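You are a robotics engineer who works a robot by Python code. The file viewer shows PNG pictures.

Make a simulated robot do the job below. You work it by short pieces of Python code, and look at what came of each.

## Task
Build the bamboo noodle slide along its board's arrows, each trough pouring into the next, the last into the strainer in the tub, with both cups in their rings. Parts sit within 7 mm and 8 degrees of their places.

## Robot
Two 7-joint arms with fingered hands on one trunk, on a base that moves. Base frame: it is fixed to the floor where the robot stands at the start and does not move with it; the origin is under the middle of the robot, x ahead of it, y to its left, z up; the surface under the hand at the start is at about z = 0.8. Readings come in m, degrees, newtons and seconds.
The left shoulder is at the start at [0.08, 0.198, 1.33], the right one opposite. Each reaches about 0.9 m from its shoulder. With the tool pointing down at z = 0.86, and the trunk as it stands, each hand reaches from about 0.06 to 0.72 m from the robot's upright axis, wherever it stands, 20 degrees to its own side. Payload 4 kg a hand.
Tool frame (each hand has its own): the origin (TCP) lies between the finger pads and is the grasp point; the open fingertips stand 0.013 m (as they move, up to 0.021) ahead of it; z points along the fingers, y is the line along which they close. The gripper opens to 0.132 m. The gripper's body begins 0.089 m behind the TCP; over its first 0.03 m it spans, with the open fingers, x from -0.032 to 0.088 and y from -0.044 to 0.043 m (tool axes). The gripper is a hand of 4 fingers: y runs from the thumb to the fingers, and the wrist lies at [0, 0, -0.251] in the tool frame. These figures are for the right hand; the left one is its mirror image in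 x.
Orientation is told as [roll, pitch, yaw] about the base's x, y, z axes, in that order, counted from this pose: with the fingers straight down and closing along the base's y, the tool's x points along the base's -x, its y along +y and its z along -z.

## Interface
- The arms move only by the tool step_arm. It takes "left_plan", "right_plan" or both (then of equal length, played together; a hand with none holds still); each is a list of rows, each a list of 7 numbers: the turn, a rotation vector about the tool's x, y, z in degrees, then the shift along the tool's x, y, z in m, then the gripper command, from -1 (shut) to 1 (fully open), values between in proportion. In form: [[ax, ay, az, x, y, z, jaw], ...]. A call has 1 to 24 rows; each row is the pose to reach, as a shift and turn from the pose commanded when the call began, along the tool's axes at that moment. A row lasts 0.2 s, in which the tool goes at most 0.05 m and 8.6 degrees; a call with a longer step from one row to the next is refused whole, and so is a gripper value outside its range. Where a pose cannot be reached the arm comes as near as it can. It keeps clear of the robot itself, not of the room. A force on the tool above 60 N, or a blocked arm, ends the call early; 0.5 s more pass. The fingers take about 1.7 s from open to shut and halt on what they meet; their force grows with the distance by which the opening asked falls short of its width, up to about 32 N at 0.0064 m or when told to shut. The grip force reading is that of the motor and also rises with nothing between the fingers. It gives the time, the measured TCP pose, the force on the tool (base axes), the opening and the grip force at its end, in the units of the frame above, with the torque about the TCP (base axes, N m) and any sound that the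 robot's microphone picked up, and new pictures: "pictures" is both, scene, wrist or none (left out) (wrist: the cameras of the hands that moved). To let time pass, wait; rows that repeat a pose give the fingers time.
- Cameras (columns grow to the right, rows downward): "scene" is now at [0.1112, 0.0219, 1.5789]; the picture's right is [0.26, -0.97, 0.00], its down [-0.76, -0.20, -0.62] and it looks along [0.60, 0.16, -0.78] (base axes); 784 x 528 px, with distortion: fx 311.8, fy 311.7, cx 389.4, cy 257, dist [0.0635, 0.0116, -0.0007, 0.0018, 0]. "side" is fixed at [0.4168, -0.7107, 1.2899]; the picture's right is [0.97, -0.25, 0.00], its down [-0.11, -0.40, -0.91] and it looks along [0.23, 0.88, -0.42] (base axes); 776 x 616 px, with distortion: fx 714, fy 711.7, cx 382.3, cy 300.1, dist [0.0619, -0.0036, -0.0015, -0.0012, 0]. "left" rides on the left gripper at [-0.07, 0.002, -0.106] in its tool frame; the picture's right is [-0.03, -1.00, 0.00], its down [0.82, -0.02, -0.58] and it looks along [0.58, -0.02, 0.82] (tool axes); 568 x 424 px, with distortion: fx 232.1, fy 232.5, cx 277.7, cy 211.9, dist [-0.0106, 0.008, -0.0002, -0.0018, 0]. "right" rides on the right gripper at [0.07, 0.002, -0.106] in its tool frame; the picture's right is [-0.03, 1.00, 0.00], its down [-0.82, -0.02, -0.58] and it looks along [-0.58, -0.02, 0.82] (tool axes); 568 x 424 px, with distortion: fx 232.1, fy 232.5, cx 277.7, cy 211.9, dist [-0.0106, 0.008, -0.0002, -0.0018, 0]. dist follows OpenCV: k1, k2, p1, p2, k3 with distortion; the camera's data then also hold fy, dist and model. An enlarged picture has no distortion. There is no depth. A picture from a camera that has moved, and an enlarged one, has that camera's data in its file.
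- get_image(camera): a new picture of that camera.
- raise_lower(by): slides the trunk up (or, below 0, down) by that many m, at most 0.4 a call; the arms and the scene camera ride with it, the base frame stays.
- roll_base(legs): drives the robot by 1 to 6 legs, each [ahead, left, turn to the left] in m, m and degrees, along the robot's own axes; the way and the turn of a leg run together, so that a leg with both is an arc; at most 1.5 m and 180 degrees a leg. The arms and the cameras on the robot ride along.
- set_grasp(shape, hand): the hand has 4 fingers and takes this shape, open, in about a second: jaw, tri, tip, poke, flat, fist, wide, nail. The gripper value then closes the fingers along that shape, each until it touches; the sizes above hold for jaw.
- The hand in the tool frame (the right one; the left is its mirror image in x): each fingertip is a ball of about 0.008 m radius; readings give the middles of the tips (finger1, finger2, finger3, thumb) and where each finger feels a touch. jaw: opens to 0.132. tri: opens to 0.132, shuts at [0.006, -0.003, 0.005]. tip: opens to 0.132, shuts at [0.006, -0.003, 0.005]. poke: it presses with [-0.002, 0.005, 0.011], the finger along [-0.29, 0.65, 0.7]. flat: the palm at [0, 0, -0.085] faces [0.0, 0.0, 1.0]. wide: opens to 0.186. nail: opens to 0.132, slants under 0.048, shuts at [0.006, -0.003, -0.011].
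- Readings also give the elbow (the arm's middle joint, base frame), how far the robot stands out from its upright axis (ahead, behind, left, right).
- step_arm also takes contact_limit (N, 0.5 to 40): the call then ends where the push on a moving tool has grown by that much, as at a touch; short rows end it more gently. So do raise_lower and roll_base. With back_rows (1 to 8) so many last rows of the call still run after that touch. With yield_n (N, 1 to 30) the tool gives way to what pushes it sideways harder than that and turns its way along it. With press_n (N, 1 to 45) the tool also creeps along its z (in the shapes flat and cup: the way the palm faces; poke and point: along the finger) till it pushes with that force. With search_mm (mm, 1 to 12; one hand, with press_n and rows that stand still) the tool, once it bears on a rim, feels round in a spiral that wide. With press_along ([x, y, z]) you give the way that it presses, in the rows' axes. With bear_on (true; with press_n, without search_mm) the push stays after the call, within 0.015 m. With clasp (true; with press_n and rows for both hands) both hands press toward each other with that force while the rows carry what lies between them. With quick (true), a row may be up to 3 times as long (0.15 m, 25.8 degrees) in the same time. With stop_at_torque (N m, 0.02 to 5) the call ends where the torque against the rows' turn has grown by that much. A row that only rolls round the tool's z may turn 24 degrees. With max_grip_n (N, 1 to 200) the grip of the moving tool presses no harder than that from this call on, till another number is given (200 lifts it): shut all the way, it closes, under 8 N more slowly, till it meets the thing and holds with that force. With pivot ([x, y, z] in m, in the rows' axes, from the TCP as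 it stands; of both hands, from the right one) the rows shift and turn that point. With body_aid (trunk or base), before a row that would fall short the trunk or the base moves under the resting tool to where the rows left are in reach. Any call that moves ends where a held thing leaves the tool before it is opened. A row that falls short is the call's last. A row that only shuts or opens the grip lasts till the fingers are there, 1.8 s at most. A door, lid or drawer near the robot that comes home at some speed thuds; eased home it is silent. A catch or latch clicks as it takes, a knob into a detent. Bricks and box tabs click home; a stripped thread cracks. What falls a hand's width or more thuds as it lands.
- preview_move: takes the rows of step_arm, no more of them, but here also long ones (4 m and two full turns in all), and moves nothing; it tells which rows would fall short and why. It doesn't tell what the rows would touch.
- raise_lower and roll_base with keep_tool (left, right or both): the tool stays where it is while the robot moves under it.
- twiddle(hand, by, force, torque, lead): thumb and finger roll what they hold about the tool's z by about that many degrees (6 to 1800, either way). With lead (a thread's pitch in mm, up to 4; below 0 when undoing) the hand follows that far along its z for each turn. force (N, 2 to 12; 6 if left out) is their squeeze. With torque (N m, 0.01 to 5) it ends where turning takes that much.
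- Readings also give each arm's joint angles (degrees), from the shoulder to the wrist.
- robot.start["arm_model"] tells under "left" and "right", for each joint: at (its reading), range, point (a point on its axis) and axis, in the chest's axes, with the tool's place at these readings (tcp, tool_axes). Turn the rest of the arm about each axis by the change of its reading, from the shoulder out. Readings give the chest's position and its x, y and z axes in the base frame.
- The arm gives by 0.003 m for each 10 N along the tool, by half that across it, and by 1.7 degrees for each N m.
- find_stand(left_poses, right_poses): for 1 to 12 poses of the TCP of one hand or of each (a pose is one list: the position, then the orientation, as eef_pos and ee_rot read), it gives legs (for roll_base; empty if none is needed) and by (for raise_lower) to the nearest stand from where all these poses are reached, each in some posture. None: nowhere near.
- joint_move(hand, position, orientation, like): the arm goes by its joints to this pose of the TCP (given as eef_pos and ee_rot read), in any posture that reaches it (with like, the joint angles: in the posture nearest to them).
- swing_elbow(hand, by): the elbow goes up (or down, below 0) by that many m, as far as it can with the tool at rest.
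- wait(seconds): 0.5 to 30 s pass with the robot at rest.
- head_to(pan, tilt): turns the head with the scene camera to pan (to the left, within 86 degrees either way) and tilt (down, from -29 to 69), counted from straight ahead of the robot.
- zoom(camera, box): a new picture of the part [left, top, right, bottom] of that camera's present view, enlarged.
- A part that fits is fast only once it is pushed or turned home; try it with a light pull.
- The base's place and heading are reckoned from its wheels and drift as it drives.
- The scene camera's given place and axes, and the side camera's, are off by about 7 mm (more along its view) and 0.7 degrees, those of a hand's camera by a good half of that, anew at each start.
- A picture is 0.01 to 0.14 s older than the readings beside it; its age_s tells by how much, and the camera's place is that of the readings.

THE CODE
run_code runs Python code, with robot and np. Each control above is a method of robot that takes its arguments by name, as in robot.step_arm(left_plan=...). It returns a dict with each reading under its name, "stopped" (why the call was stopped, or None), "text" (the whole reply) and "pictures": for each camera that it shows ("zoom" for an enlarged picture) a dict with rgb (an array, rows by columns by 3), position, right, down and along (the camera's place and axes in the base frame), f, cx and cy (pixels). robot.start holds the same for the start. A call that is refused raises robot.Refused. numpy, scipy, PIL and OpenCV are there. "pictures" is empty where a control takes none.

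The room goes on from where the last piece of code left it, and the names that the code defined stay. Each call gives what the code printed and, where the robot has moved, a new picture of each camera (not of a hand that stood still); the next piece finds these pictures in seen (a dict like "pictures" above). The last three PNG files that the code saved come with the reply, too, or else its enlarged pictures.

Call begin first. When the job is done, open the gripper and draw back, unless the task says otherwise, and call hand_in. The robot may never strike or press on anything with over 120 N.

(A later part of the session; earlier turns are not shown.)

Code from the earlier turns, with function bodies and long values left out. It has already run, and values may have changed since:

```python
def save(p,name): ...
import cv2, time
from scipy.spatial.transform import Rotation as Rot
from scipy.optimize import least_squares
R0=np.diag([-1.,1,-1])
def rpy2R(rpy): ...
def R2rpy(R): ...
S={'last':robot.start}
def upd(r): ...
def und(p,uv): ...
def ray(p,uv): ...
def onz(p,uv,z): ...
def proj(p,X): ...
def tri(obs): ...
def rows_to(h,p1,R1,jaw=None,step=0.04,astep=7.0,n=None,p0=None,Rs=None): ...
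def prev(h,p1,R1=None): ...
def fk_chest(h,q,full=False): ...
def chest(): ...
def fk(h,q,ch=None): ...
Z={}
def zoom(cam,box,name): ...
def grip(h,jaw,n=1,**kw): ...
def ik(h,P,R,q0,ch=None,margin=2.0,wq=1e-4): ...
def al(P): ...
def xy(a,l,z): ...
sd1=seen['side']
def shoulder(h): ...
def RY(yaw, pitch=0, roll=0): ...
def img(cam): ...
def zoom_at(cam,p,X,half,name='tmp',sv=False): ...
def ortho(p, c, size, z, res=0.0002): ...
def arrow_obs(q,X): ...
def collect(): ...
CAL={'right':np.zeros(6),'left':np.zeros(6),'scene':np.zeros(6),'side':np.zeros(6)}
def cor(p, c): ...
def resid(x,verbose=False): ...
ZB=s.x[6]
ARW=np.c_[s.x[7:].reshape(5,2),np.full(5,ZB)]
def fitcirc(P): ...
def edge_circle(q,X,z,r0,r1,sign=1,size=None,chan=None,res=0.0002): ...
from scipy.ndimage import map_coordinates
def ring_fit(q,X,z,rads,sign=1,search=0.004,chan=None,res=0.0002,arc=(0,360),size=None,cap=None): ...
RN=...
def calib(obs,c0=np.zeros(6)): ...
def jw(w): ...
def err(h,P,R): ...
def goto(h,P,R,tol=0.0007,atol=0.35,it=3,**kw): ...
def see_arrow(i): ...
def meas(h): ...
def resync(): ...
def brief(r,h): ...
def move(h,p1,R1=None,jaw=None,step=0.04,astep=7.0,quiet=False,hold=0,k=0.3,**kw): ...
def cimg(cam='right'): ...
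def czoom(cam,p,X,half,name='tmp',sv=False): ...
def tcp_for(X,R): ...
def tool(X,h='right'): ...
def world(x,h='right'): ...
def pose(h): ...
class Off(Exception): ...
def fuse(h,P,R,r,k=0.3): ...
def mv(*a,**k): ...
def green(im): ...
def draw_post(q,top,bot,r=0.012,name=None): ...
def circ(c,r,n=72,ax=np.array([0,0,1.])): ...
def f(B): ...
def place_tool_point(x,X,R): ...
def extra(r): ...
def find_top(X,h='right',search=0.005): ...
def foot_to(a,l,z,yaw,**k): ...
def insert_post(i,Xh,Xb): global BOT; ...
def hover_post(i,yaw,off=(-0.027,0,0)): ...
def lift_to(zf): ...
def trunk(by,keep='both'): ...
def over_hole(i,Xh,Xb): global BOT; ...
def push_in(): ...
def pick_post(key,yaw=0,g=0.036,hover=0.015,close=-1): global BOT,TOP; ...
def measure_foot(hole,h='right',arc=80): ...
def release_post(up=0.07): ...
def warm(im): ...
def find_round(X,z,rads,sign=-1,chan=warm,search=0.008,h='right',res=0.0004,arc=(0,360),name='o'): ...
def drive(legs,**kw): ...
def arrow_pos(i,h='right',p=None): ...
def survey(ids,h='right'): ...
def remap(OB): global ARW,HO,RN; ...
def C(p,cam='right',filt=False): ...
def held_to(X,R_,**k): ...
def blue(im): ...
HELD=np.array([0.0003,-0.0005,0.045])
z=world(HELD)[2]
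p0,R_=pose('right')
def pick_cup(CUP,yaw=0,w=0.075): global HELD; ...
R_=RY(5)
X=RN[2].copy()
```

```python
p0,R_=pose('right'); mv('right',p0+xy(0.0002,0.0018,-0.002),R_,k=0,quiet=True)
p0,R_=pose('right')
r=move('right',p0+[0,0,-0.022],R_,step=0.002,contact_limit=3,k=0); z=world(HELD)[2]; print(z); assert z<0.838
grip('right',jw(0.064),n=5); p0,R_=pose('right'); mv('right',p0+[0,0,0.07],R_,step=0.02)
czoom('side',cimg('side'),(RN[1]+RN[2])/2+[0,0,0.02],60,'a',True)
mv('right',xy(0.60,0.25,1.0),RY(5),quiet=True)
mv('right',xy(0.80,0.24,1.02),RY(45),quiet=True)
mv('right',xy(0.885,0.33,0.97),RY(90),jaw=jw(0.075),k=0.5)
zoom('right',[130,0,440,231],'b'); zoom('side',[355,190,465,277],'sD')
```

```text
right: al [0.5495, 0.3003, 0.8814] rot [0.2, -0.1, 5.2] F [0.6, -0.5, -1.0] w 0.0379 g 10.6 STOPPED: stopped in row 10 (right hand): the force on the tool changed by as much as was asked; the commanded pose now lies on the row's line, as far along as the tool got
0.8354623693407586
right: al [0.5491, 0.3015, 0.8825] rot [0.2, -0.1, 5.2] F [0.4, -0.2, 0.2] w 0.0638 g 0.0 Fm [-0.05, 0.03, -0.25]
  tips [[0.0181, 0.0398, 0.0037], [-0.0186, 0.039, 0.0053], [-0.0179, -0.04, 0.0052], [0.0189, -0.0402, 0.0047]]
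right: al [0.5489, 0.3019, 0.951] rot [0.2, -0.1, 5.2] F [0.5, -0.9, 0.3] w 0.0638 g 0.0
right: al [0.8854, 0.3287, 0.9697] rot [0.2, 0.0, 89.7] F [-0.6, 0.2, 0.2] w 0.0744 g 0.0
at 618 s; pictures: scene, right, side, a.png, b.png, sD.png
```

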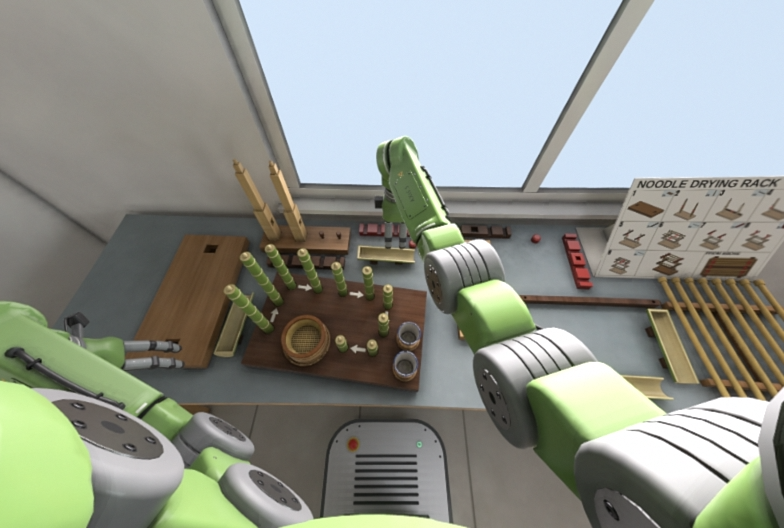

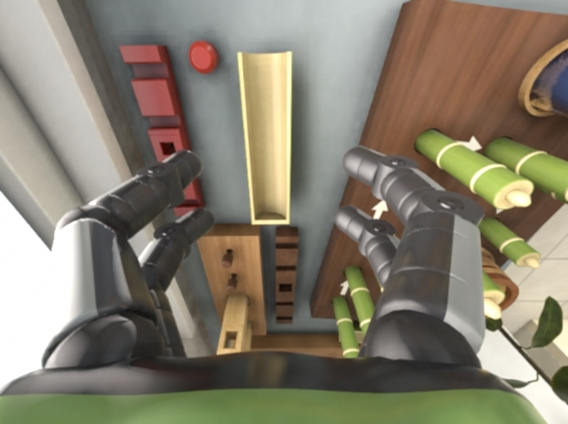

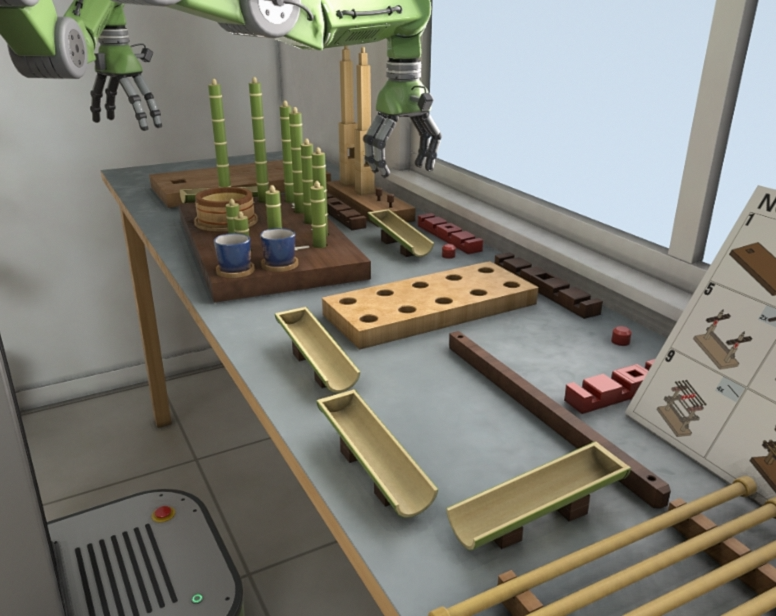

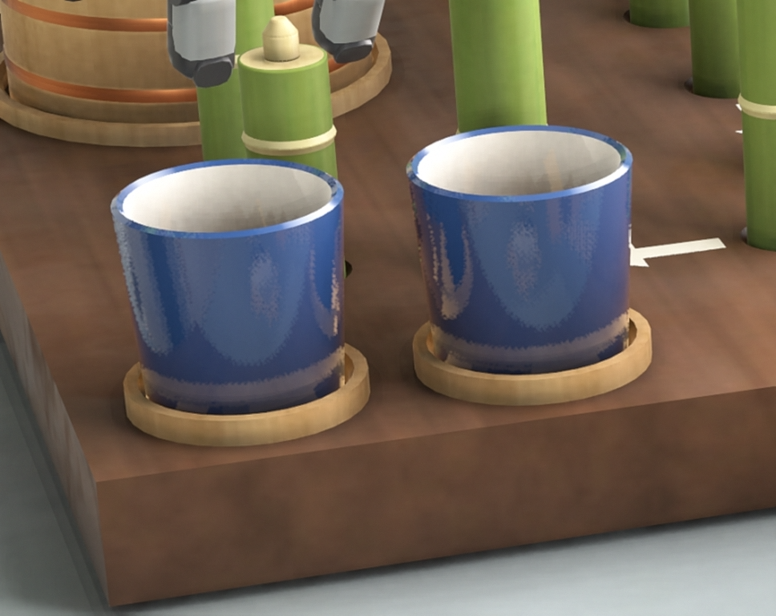

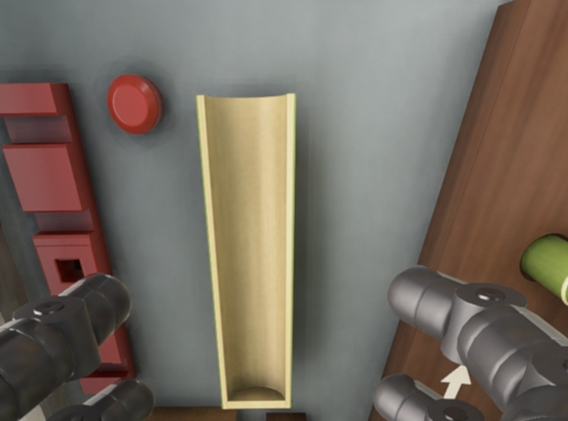

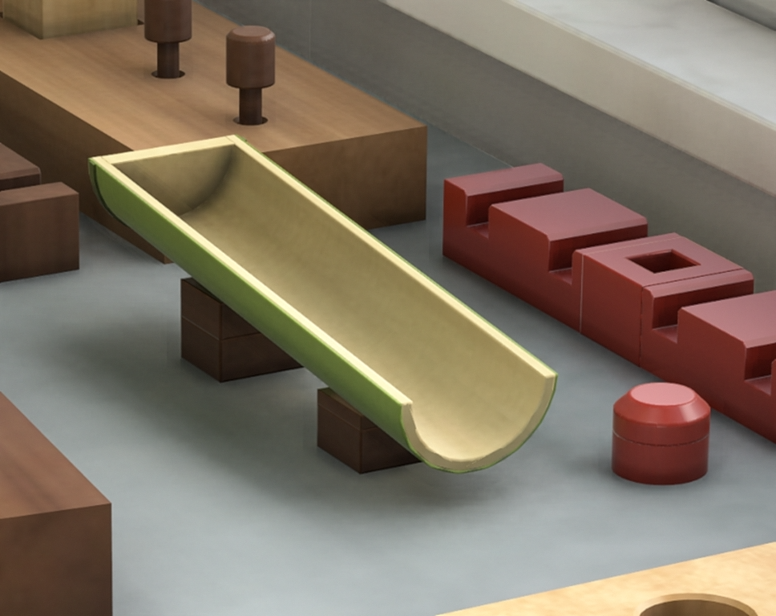

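```python
qw=C(Z['b'],filt=True); qs=C(Z['sD'],'side')
# order: closed-left, closed-right, spout-left, spout-right (left as seen along the flow)
cwD=[(222,408),(291,407),(197,95),(296,94)]; csD=[(236,135),(89,158),(557,376),(401,404)]
P=np.array([tri([(qw,cwD[i]),(qs,csD[i])])[0] for i in range(4)]); print(al(P))
d=P[2:].mean(0)-P[:2].mean(0); print('len',np.linalg.norm(d),'slope',np.degrees(np.arcsin(-d[2]/np.linalg.norm(d))),'ctr',al(P.mean(0)),'dir',np.degrees(np.arctan2(d[1],d[0]))-14)
d[2]=0; d/=np.linalg.norm(d); n=np.cross([0,0,1],d)
for z in (0.795,0.797,0.80):
    F=onz(qs,[(181,356),(221,381),(317,447),(361,473)],z)-P.mean(0); print(z,(F@d).round(4),(F@n).round(4))
SL=np.radians(5.0)
def trough_pts(u,y,dz=0.0):
    # rim frame -> trough frame (origin: rim centre, X flow, Z up, level)
    u=np.asarray(u,float); y=np.asarray(y,float)+0*u; dz=dz+0*u
    return np.stack([u*np.cos(SL)+dz*np.sin(SL),y,-u*np.sin(SL)+dz*np.cos(SL)],-1)
CORN=trough_pts([-0.09,-0.09,0.09,0.09],[0.024,-0.024,0.024,-0.024])
FOOTZ=-0.043
def draw_trough(q,T,Rt,col=(255,0,255),feet=True):
    vis=q['rgb'].copy(); W=lambda x:T+np.array(x)@Rt.T
    def pl(x,c=col,cl=False):
        X=W(x)
        if ((X-q['position'])@q['along']).min()>0.02: cv2.polylines(vis,[np.clip(proj(q,X)*16,-1e6,1e6).astype(np.int32)],cl,c,1,cv2.LINE_AA,4)
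    pl(CORN[[2,0,1,3]]); th=np.linspace(0,np.pi,30); pl(trough_pts(0.09+0*th,0.024*np.cos(th),-0.024*np.sin(th)))
    if feet:
        for s_ in (-0.04,0.04): pl([[s_+a,b,FOOTZ] for a,b in((-.012,-.012),(.012,-.012),(.012,.012),(-.012,.012))],(0,255,255),True)
    return vis
TD=P.mean(0); RD=np.stack([d,n,[0,0,1]],1)
save(draw_trough(qs,TD,RD),'a.png'); save(draw_trough(qw,TD,RD,feet=False),'b2.png')
```

```text
[[0.9169 0.4458 0.8463]
 [0.8686 0.4449 0.8473]
 [0.9149 0.2659 0.8295]
 [0.8672 0.2662 0.8302]]
len 0.180110978197991 slope 5.398852971898915 ctr [0.8919 0.3557 0.8383] dir -90.53601501193265
0.795 [-0.0572 -0.0333  0.0254  0.0483] [-0.0111 -0.0108 -0.0126 -0.0118]
0.797 [-0.0522 -0.0285  0.03    0.0528] [-0.0136 -0.0134 -0.0151 -0.0143]
0.8 [-0.0448 -0.0212  0.037   0.0596] [-0.0175 -0.0173 -0.019  -0.0182]
at 618 s; pictures: a.png, b2.png
```

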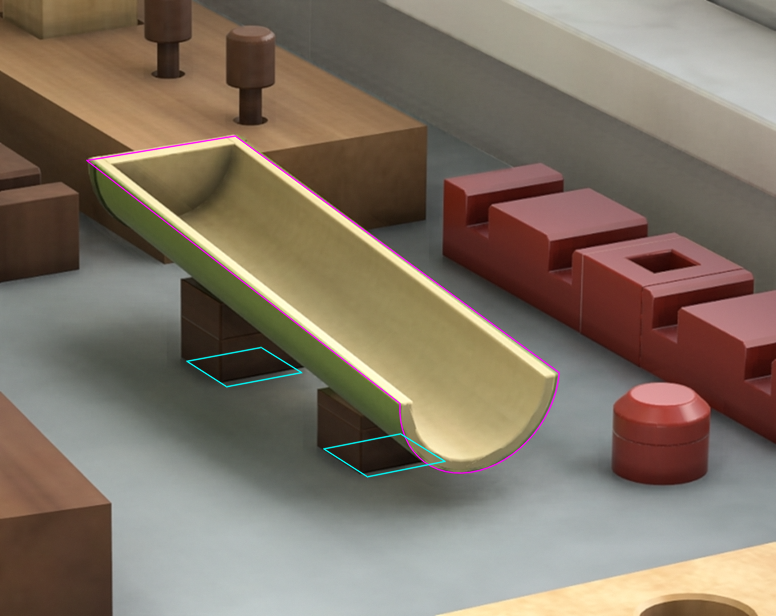

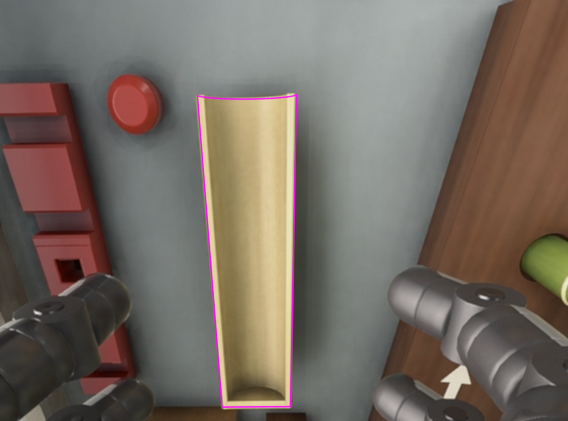

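```python
tips=np.array(S['last']['right_fingertips']); print(tips)
nom=np.array([[0.018,0.0452,0.005],[-0.018,0.0452,0.005],[-0.018,-0.0452,0.005],[0.018,-0.0452,0.005]])
out=[]
p=cimg()
for t in nom:
    q=czoom('right',p,world(t),48,'t'); vis=q['rgb'].copy(); X=world(t); ax=X-q['position']; ax/=np.linalg.norm(ax)
    cv2.polylines(vis,[(proj(q,circ(X,0.008,ax=ax))*16).astype(np.int32)],True,(255,0,255),1,cv2.LINE_AA,4); out.append(vis)
save(np.vstack([np.hstack([out[3],out[0]]),np.hstack([out[2],out[1]])]),'a.png')
q=czoom('side',cimg('side'),world([0,0,0]),65,'t'); vis=q['rgb'].copy()
for t in nom:
    X=world(t); ax=X-q['position']; ax/=np.linalg.norm(ax); cv2.polylines(vis,[(proj(q,circ(X,0.008,ax=ax))*16).astype(np.int32)],True,(255,0,255),1,cv2.LINE_AA,4)
save(vis,'b2.png')
```

```text
[[ 0.0175  0.0452  0.0054]
 [-0.0182  0.0455  0.0057]
 [-0.0177 -0.0451  0.006 ]
 [ 0.0182 -0.0449  0.0047]]
at 618 s; pictures: a.png, b2.png
```

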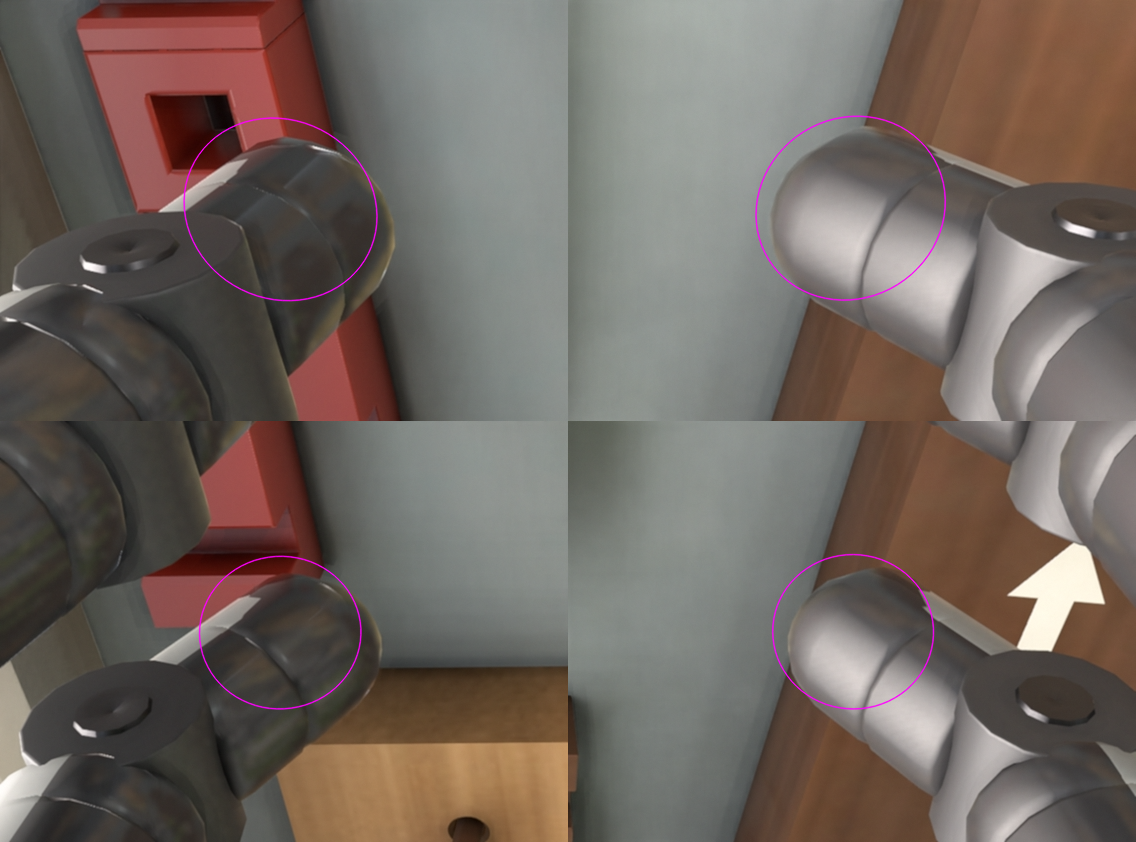

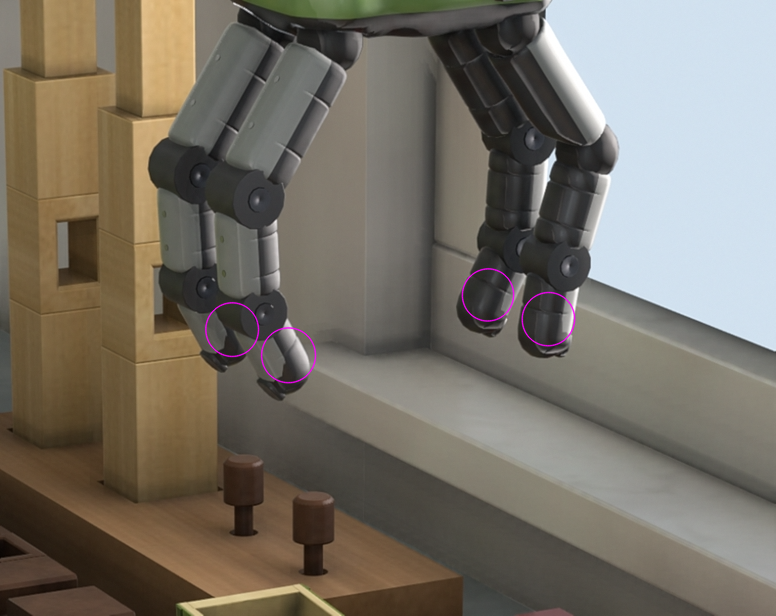

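```python
TIPOBS=[]
p=cimg(); offs={3:(17,19),0:(16,11),2:(20,19),1:(16,14)}
for i,t in enumerate(nom):
    qr=zoom_at('right',p,world(t),48,'t'); q=C(qr,filt=True); uv=proj(q,world(t))[0]+offs[i]
    pm,Rm=meas('right'); TIPOBS.append((qr,uv,pm+Rm@t))
ARW0=None
def resid2(x):
    r0=resid(x); c=x[:6]
    e=[np.cross(X-ray(cor(q,c),uv)[0],ray(cor(q,c),uv)[1][0])*1000*2.0 for q,uv,X in TIPOBS]
    return np.r_[r0,np.concatenate(e)]
x0=np.r_[CAL['right'],ZB,ARW[:,:2].ravel()]
s2=least_squares(resid2,x0,x_scale=1e-3); s1=least_squares(resid,x0,x_scale=1e-3)
for s_ in (s1,s2): print(np.degrees(s_.x[:3]),s_.x[3:7],'rms',np.sqrt((resid(s_.x)[:-6]**2).mean()*3).round(3),np.linalg.norm(resid2(s_.x)[-12:].reshape(4,3),axis=1)/2)
```

```text
[ 0.0201  0.2831 -0.4148] [0.002  0.0027 0.     0.8353] rms 0.566 [1.7126 2.1425 2.8329 2.1162]
[-0.3323  0.6009 -0.1257] [-0.0004  0.0005 -0.0001  0.8348] rms 0.715 [0.2967 0.4065 0.6838 0.106 ]
at 618 s; pictures: 805_zoom.png, 806_zoom.png, 807_zoom.png
```

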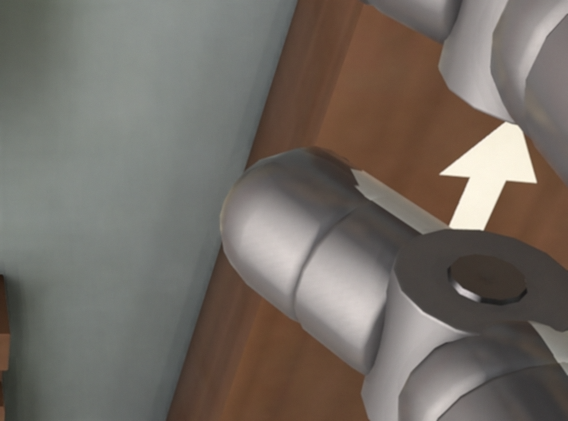

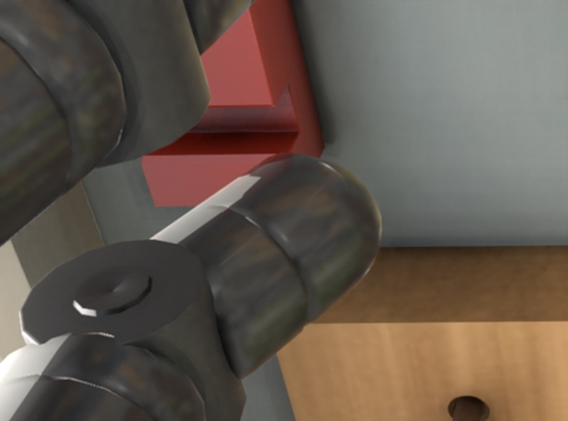

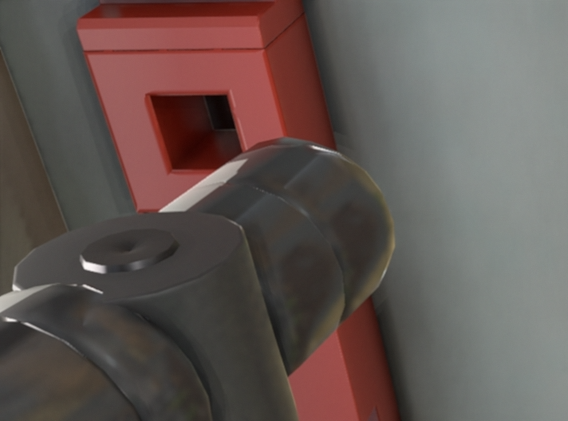

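```python
CAL['right']=s2.x[:6]
def yel(im): return (0.5*(im[...,0]+im[...,1])-im[...,2])/40.0
def fit_trough(qs_,T,Rt,level=False,skip=None,wins=(0.006,0.003,0.0012),name='tf',chan=yel):
    gs=[cv2.GaussianBlur(chan(q['rgb'].astype(float)),(0,0),0.8) for q in qs_]
    T0=T.copy(); Rt0=Rt.copy(); x=np.zeros(6)
    def P_(x): return T0+x[:3],Rt0@Rot.from_rotvec(x[3:]).as_matrix()
    for win in wins:
        T,Rt=P_(x); obs=[]
        for q,g in zip(qs_,gs):
            cu=((q['position']-T)@Rt)@trough_pts(1.0,0.0)
            u=np.linspace(-0.082,0.087,60)
            if skip: u=u[np.abs(u)>skip]
            S_=[(trough_pts(a,s_*0.024),trough_pts(1.0,0.0),np.array([0,s_,0.])) for a in u for s_ in(1,-1)]
            S_+=[(trough_pts(-0.09,y),np.array([0,1.,0]),-trough_pts(1.0,0.0)) for y in np.linspace(-0.021,0.021,25)]
            ra=0.0203 if cu<0.09 else 0.024
            S_+=[(trough_pts(0.09,ra*np.cos(t),-ra*np.sin(t)),trough_pts(0.0,-np.sin(t),-np.cos(t)),trough_pts(1.0,0.0)) for t in np.linspace(0.6,np.pi-0.6,25)]
            for m,tg,nr in S_:
                X=T+Rt@m; a,b,c=proj(q,[X,X+1e-3*Rt@tg,X+1e-3*Rt@nr]); t2=(b-a)/np.linalg.norm(b-a); n2=np.array([-t2[1],t2[0]])
                if n2@(c-a)<0: n2=-n2
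                w=win*q['f']/((X-q['position'])@q['along']); Hh,W=g.shape
                if not(w+2<a[0]<W-w-2 and w+2<a[1]<Hh-w-2): continue
                ss=np.arange(-w,w,0.25); pts=a+ss[:,None]*n2; v=map_coordinates(g,[pts[:,1],pts[:,0]],order=1); gr=-np.gradient(v)/0.25; k=np.argmax(gr)
                if gr[k]>0.06 and 0<k<len(ss)-1: obs.append((q,m,pts[k],n2))
        groups={}
        for q,m,pt,n2 in obs: groups.setdefault(id(q),[q,[],[],[]]); G_=groups[id(q)]; G_[1].append(m);G_[2].append(pt);G_[3].append(n2)
        def f(x):
            T,Rt=P_(x); e=[((proj(q,T+np.array(m)@Rt.T)-np.array(pt))*np.array(n2)).sum(1) for q,m,pt,n2 in groups.values()]
            return np.r_[np.concatenate(e),x[3:5]/(1e-4 if level else 0.03),x[2]/0.01]
        s=least_squares(f,x,loss='soft_l1',f_scale=0.5,x_scale=[1e-3]*3+[1e-2]*3); x=s.x
    T,Rt=P_(x); e=np.abs(f(x)[:-3]); print('trough',al(T),'rpy',(Rot.from_matrix(Rt).as_euler('xyz',degrees=True)-[0,0,14]).round(2),'n',len(e),'med px',np.median(e).round(2),'shift mm',(x[:3]*1000).round(1))
    save(np.hstack([draw_trough(q,T,Rt,feet=False) for q in qs_]),name+'.png'); return T,Rt
def tviews(T,Rt,h='right'):
    p=cimg(h); out=[]
    for u in (-0.055,0.055):
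        X=T+Rt@trough_pts(u,0.0); d=(X-p['position'])@p['along']; out.append(czoom(h,p,X,int(np.clip(232*0.062/d,48,200)),'tv'))
    return out
def grasp_R(Rt,cam_at='spout'):
    M=Rt@Rot.from_euler('y',SL).as_matrix()
    return M@R0 if cam_at=='closed' else M@Rot.from_euler('z',np.pi).as_matrix()@R0
mv('right',xy(0.88,0.30,0.99),RY(0),quiet=True)
Rg=grasp_R(RD,'closed'); print(R2rpy(Rg))
prev('right',TD+[0,0,0.08],Rg)
mv('right',TD+[0,0,0.08],Rg,k=0.5)
TD,RD=fit_trough(tviews(TD,RD),TD,RD,level=True)
prev('right',TD+[0,0,-0.003],Rg)
```

```text
[  0.      5.    -76.536]
every row is in reach
right fingertips at the last pose, as now bent (base frame): [[0.819, 0.589, 0.915], [0.827, 0.554, 0.912], [0.739, 0.533, 0.911], [0.731, 0.568, 0.915]]
right: al [0.8927, 0.3541, 0.9192] rot [-0.1, 4.8, -90.6] F [-0.6, 0.5, -0.1] w 0.0744 g 0.2
trough [0.889  0.3567 0.8392] rpy [  0.     0.   -90.53] n 133 med px 0.2 shift mm [-3.1  0.3  0.9]
right hand would fall short: row 1, 2 (row 1: joint 7 at its end (1 is at the shoulder); short by 0.017 m and 0.0 degrees; the last pose is in reach with the trunk moved by -0.05 m; with body_aid the robot looks for a place from which the rows are in reach)
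right fingertips at the last pose, as now bent (base frame): [[0.815, 0.59, 0.833], [0.823, 0.555, 0.829], [0.736, 0.534, 0.828], [0.728, 0.569, 0.832]]
at 624 s; pictures: scene, right, side, tf.png
```

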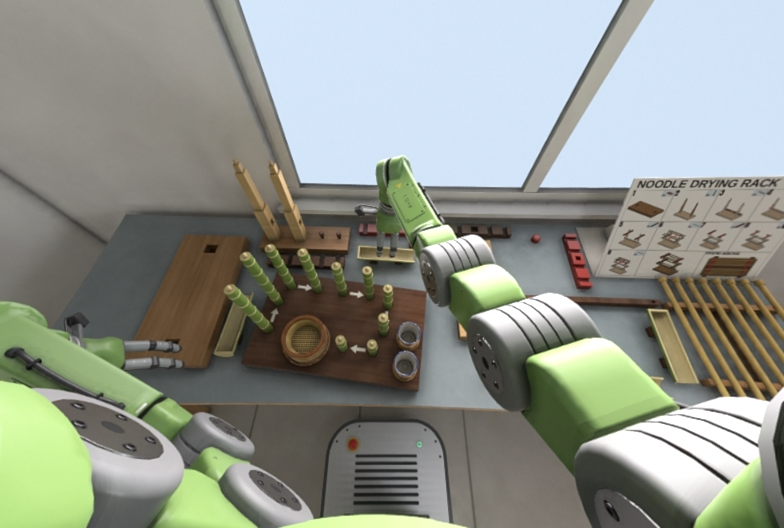

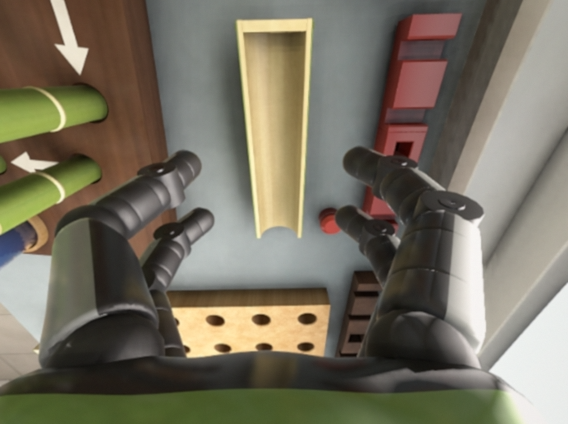

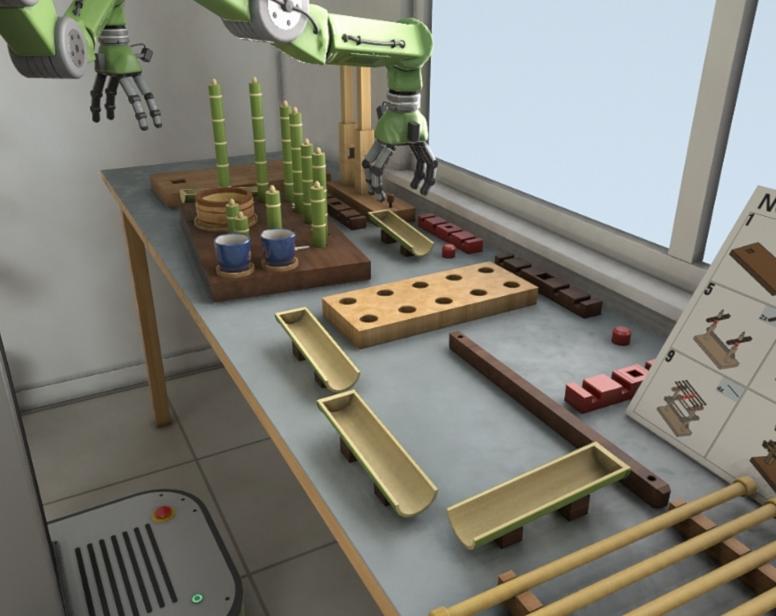

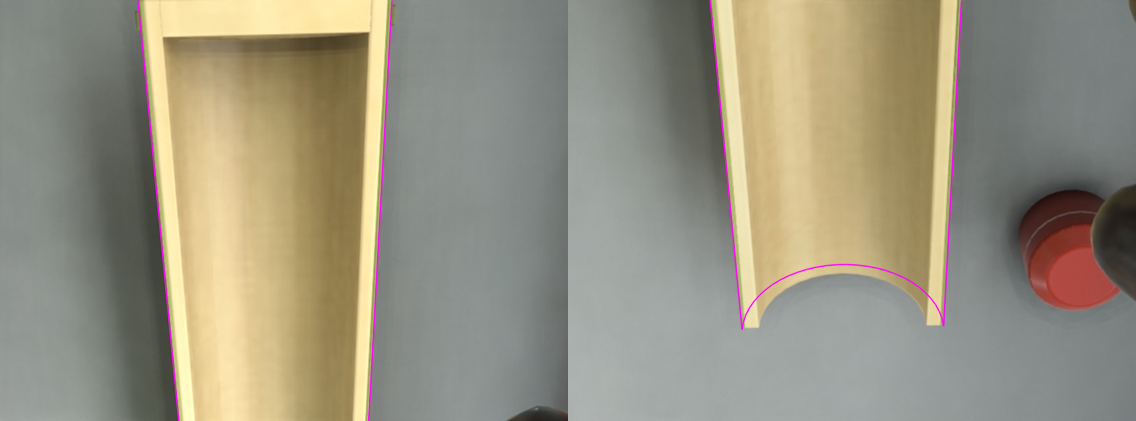

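```python
def tviews(T,Rt,h='right'):
    p=cimg(h); out=[]
    for u in (-0.072,0.066):
        X=T+Rt@trough_pts(u,0.0); d=(X-p['position'])@p['along']; out.append(czoom(h,p,X,int(np.clip(232*0.066/d,48,200)),'tv'))
    return out
print(S['last']['right_joint angles'])
trunk(-0.09,'right')
print(S['last']['right_joint angles'])
prev('right',TD+[0,0,-0.003],Rg)
```

```text
[-17.7, 51.4, -2.5, 33.7, 155.0, 97.3, 168.8]
trunk [-0.753, 0.087] None
right: al [0.892, 0.3542, 0.9163] rot [-0.1, 5.0, -90.5] F [-0.5, 1.1, -1.2] w 0.0745 g 0.0
left: al [0.5025, 0.8441, 0.9106] rot [0.1, 0.2, 28.8] F [0.4, 1.0, -0.7] w 0.1317 g 0.1
[-17.7, 45.7, 4.8, 49.3, 142.9, 121.5, 157.8]
every row is in reach
right fingertips at the last pose, as now bent (base frame): [[0.815, 0.59, 0.835], [0.823, 0.555, 0.832], [0.736, 0.534, 0.831], [0.728, 0.569, 0.835]]
at 627 s; pictures: scene, left, side
```

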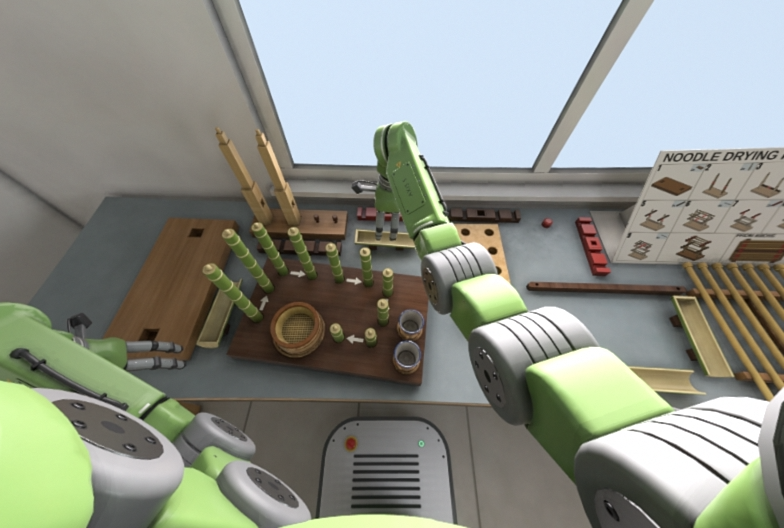

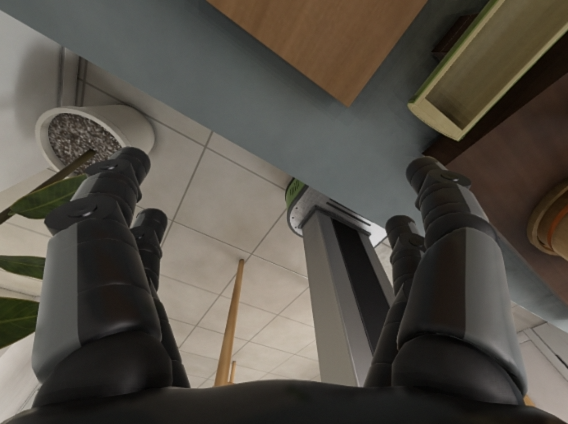

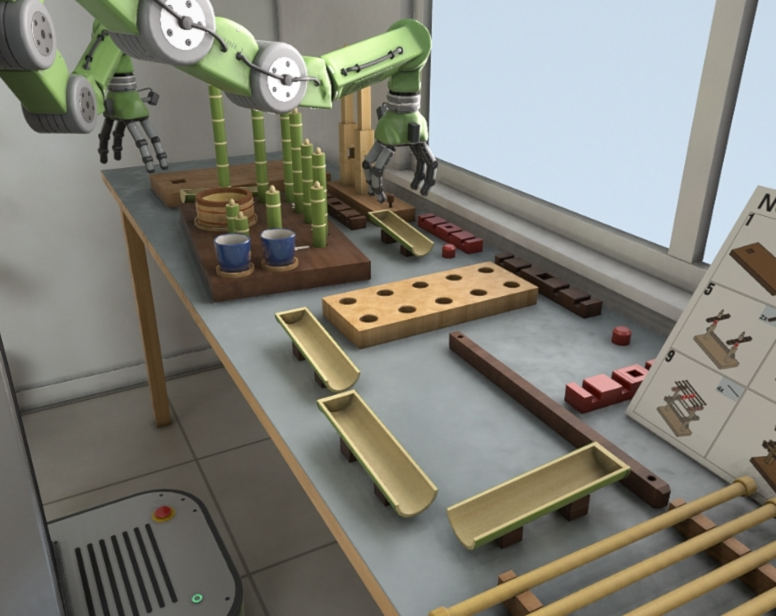

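```python
def pick_trough(T,Rt,cam_at,h='right',depth=0.002,force=10,w=0.072):
    Rg=grasp_R(Rt,cam_at)
    mv(h,T+[0,0,0.03],Rg,step=0.02,k=0.5,jaw=jw(w),hold=3)
    T2,Rt=fit_trough(tviews(T,Rt,h),T,Rt,level=True)
    if np.linalg.norm(T2-T)>0.006: raise Off('trough moved')
    T=T2; Rg=grasp_R(Rt,cam_at)
    mv(h,T+[0,0,-depth],Rg,step=0.006,contact_limit=3,k=0)
    r=grip(h,-1,max_grip_n=force); print(r.get(h+'_touch'))
    P,R_=pose(h); G=(tool(T,h),R_.T@Rt)
    r=mv(h,P+[0,0,0.035],R_,step=0.007,hold=3); print(r.get(h+'_touch'))
    return G
def inhand(G,h='right',name='tf2'):
    P,R_=pose(h); T=world(G[0],h); Rt=R_@G[1]
    T,Rt=fit_trough(tviews(T,Rt,h),T,Rt,skip=0.036,name=name); G2=(tool(T,h),R_.T@Rt)
    print('in hand',G2[0],'turn vs before',Rot.from_matrix(G[1].T@G2[1]).as_rotvec(degrees=True).round(2)); return G2
G=pick_trough(TD,RD,'closed')
G=inhand(G)
zoom('side',[345,150,465,245],'a')
```

```text
right: al [0.8884, 0.3574, 0.8708] rot [-0.2, 4.8, -90.4] F [-1.2, -0.1, 0.9] w 0.072 g 0.0 Fm [0.19, 0.2, -0.02]
trough [0.891  0.3545 0.8401] rpy [  0.    -0.   -90.66] n 172 med px 0.16 shift mm [ 2.4 -1.6  0.9]
right: al [0.8901, 0.3558, 0.8384] rot [0.1, 5.2, -90.5] F [0.6, -0.3, -0.3] w 0.072 g 0.1
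right: al [0.89, 0.3559, 0.8385] rot [0.2, 5.2, -90.5] F [-1.0, 0.8, -0.4] w 0.0397 g 10.1 Fm [0.13, -0.17, -0.03]
  tips [[0.0175, 0.0295, 0.0044], [-0.0181, 0.0274, 0.0053], [-0.0173, -0.0267, 0.0048], [0.0188, -0.0275, 0.005]]
[[0.0184, 0.0232, 0.004], [-0.0175, 0.0231, 0.0038], [-0.018, -0.0217, 0.0037], [0.0178, -0.0226, 0.0039]]
right: al [0.8911, 0.3558, 0.8741] rot [0.2, 5.2, -90.5] F [0.1, 0.2, -0.1] w 0.0396 g 10.1 Fm [-0.21, -0.12, -0.21]
[[0.0184, 0.0225, 0.004], [-0.0182, 0.0229, 0.0038], [-0.0178, -0.0221, 0.0042], [0.0179, -0.0218, 0.0032]]
trough [0.8897 0.3535 0.8765] rpy [  0.5   -0.47 -90.65] n 102 med px 0.17 shift mm [-0.9 -1.7  1.1]
in hand [-0.0011 -0.0013 -0.0032] turn vs before [ 0.44 -0.53 -0.04]
at 634 s; pictures: scene, right, side, tf.png, tf2.png, a.png
```

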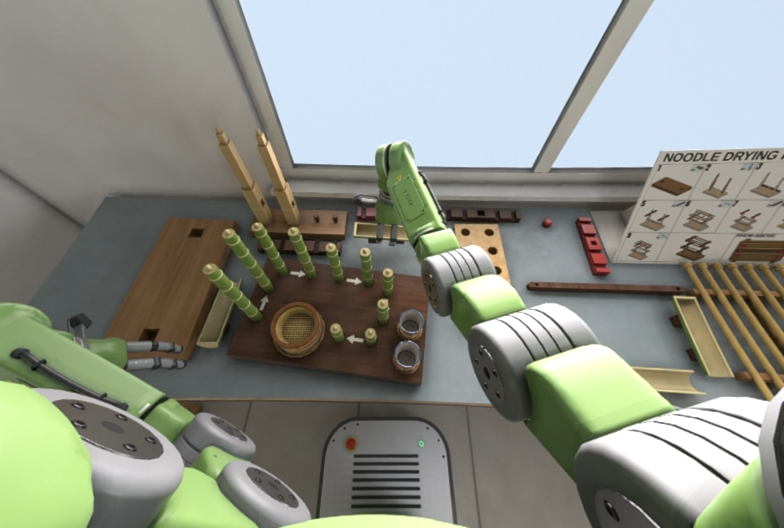

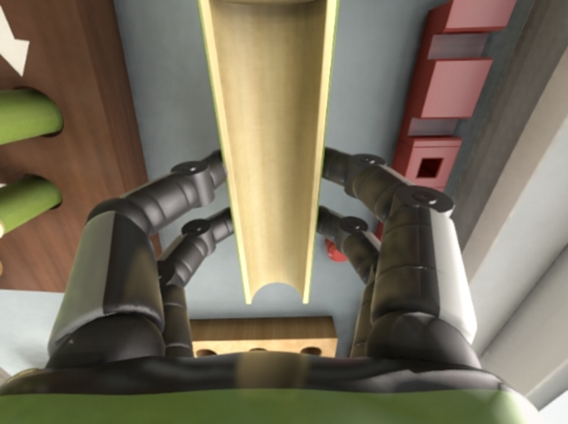

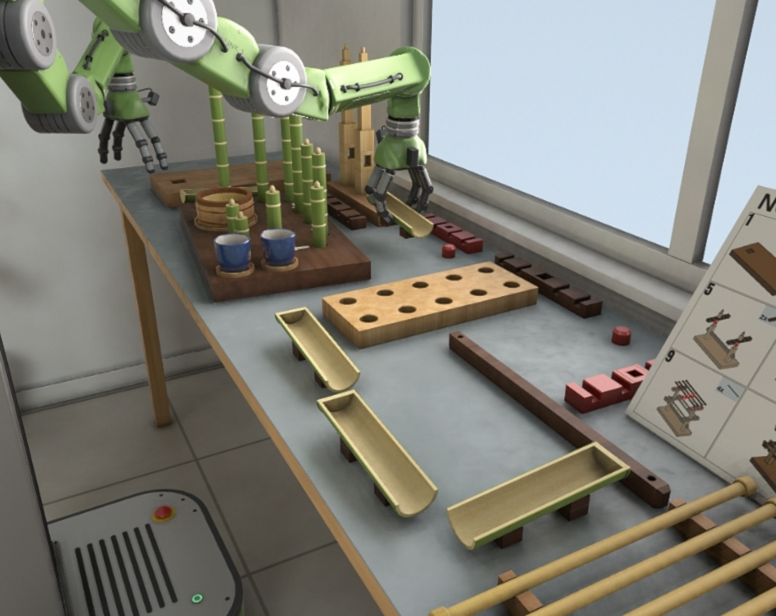

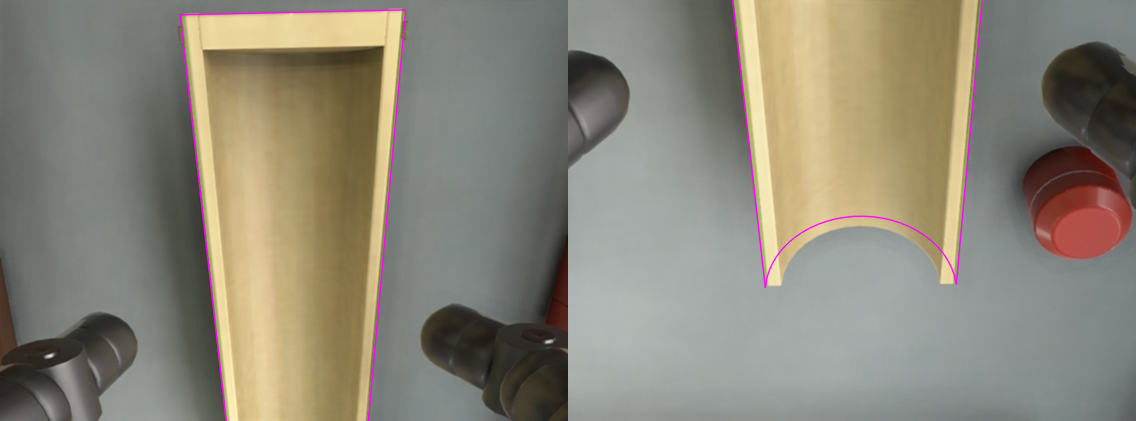

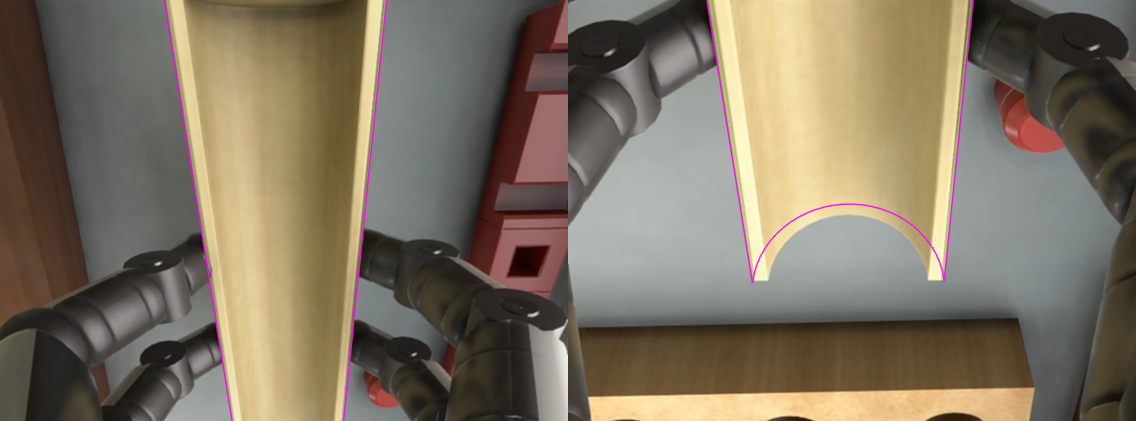

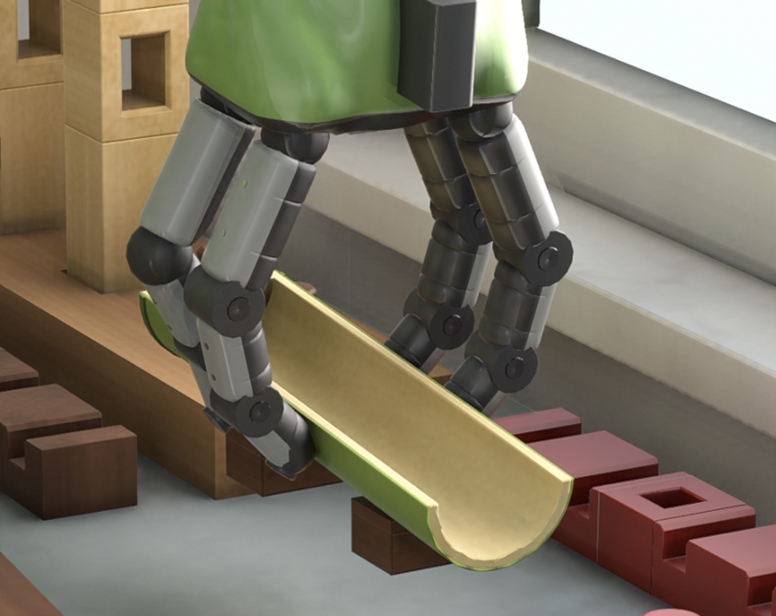

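```python
def RT(flow): return Rot.from_euler('z',14+flow,degrees=True).as_matrix()
def trough_to(X,Rt,h='right',**k):
    R_=Rt@G[1].T; return mv(h,np.array(X)-R_@G[0],R_,**k)
trough_to(xy(0.88,0.34,0.93),RT(-90),step=0.02,quiet=True)
trough_to(xy(0.85,0.12,0.96),RT(-85),step=0.03,quiet=True)
trunk(S['last']['trunk travel left (down, up)'][1],'right')
trough_to(xy(0.76,-0.05,1.10),RT(-35),step=0.03,k=0.5)
G=inhand(G)
T=world(G[0]); Rt=pose('right')[1]@G[1]
q=czoom('side',cimg('side'),T+[0,0,-0.015],85,'bs'); save(draw_trough(q,T,Rt),'a.png'); save(q,'b.png')
```

```text
trunk [-0.84, 0.0] None
right: al [0.8512, 0.1213, 0.959] rot [-0.5, 5.3, -85.2] F [0.2, -0.5, -1.0] w 0.0396 g 10.6
left: al [0.5022, 0.8426, 0.9912] rot [0.1, 0.2, 28.8] F [0.4, -1.2, -0.1] w 0.1317 g 0.0
right: al [0.7614, -0.0492, 1.0949] rot [-0.1, 5.5, -34.7] F [0.3, -0.1, -0.1] w 0.0395 g 9.7
trough [ 0.7529 -0.048   1.0956] rpy [  2.18  -3.82 -34.32] n 82 med px 0.59 shift mm [-8.4  0.5 -3.4]
in hand [ 0.0065 -0.0038  0.001 ] turn vs before [ 2.03 -3.79  0.62]
at 642 s; pictures: scene, right, left, side, tf2.png, a.png, b.png
```

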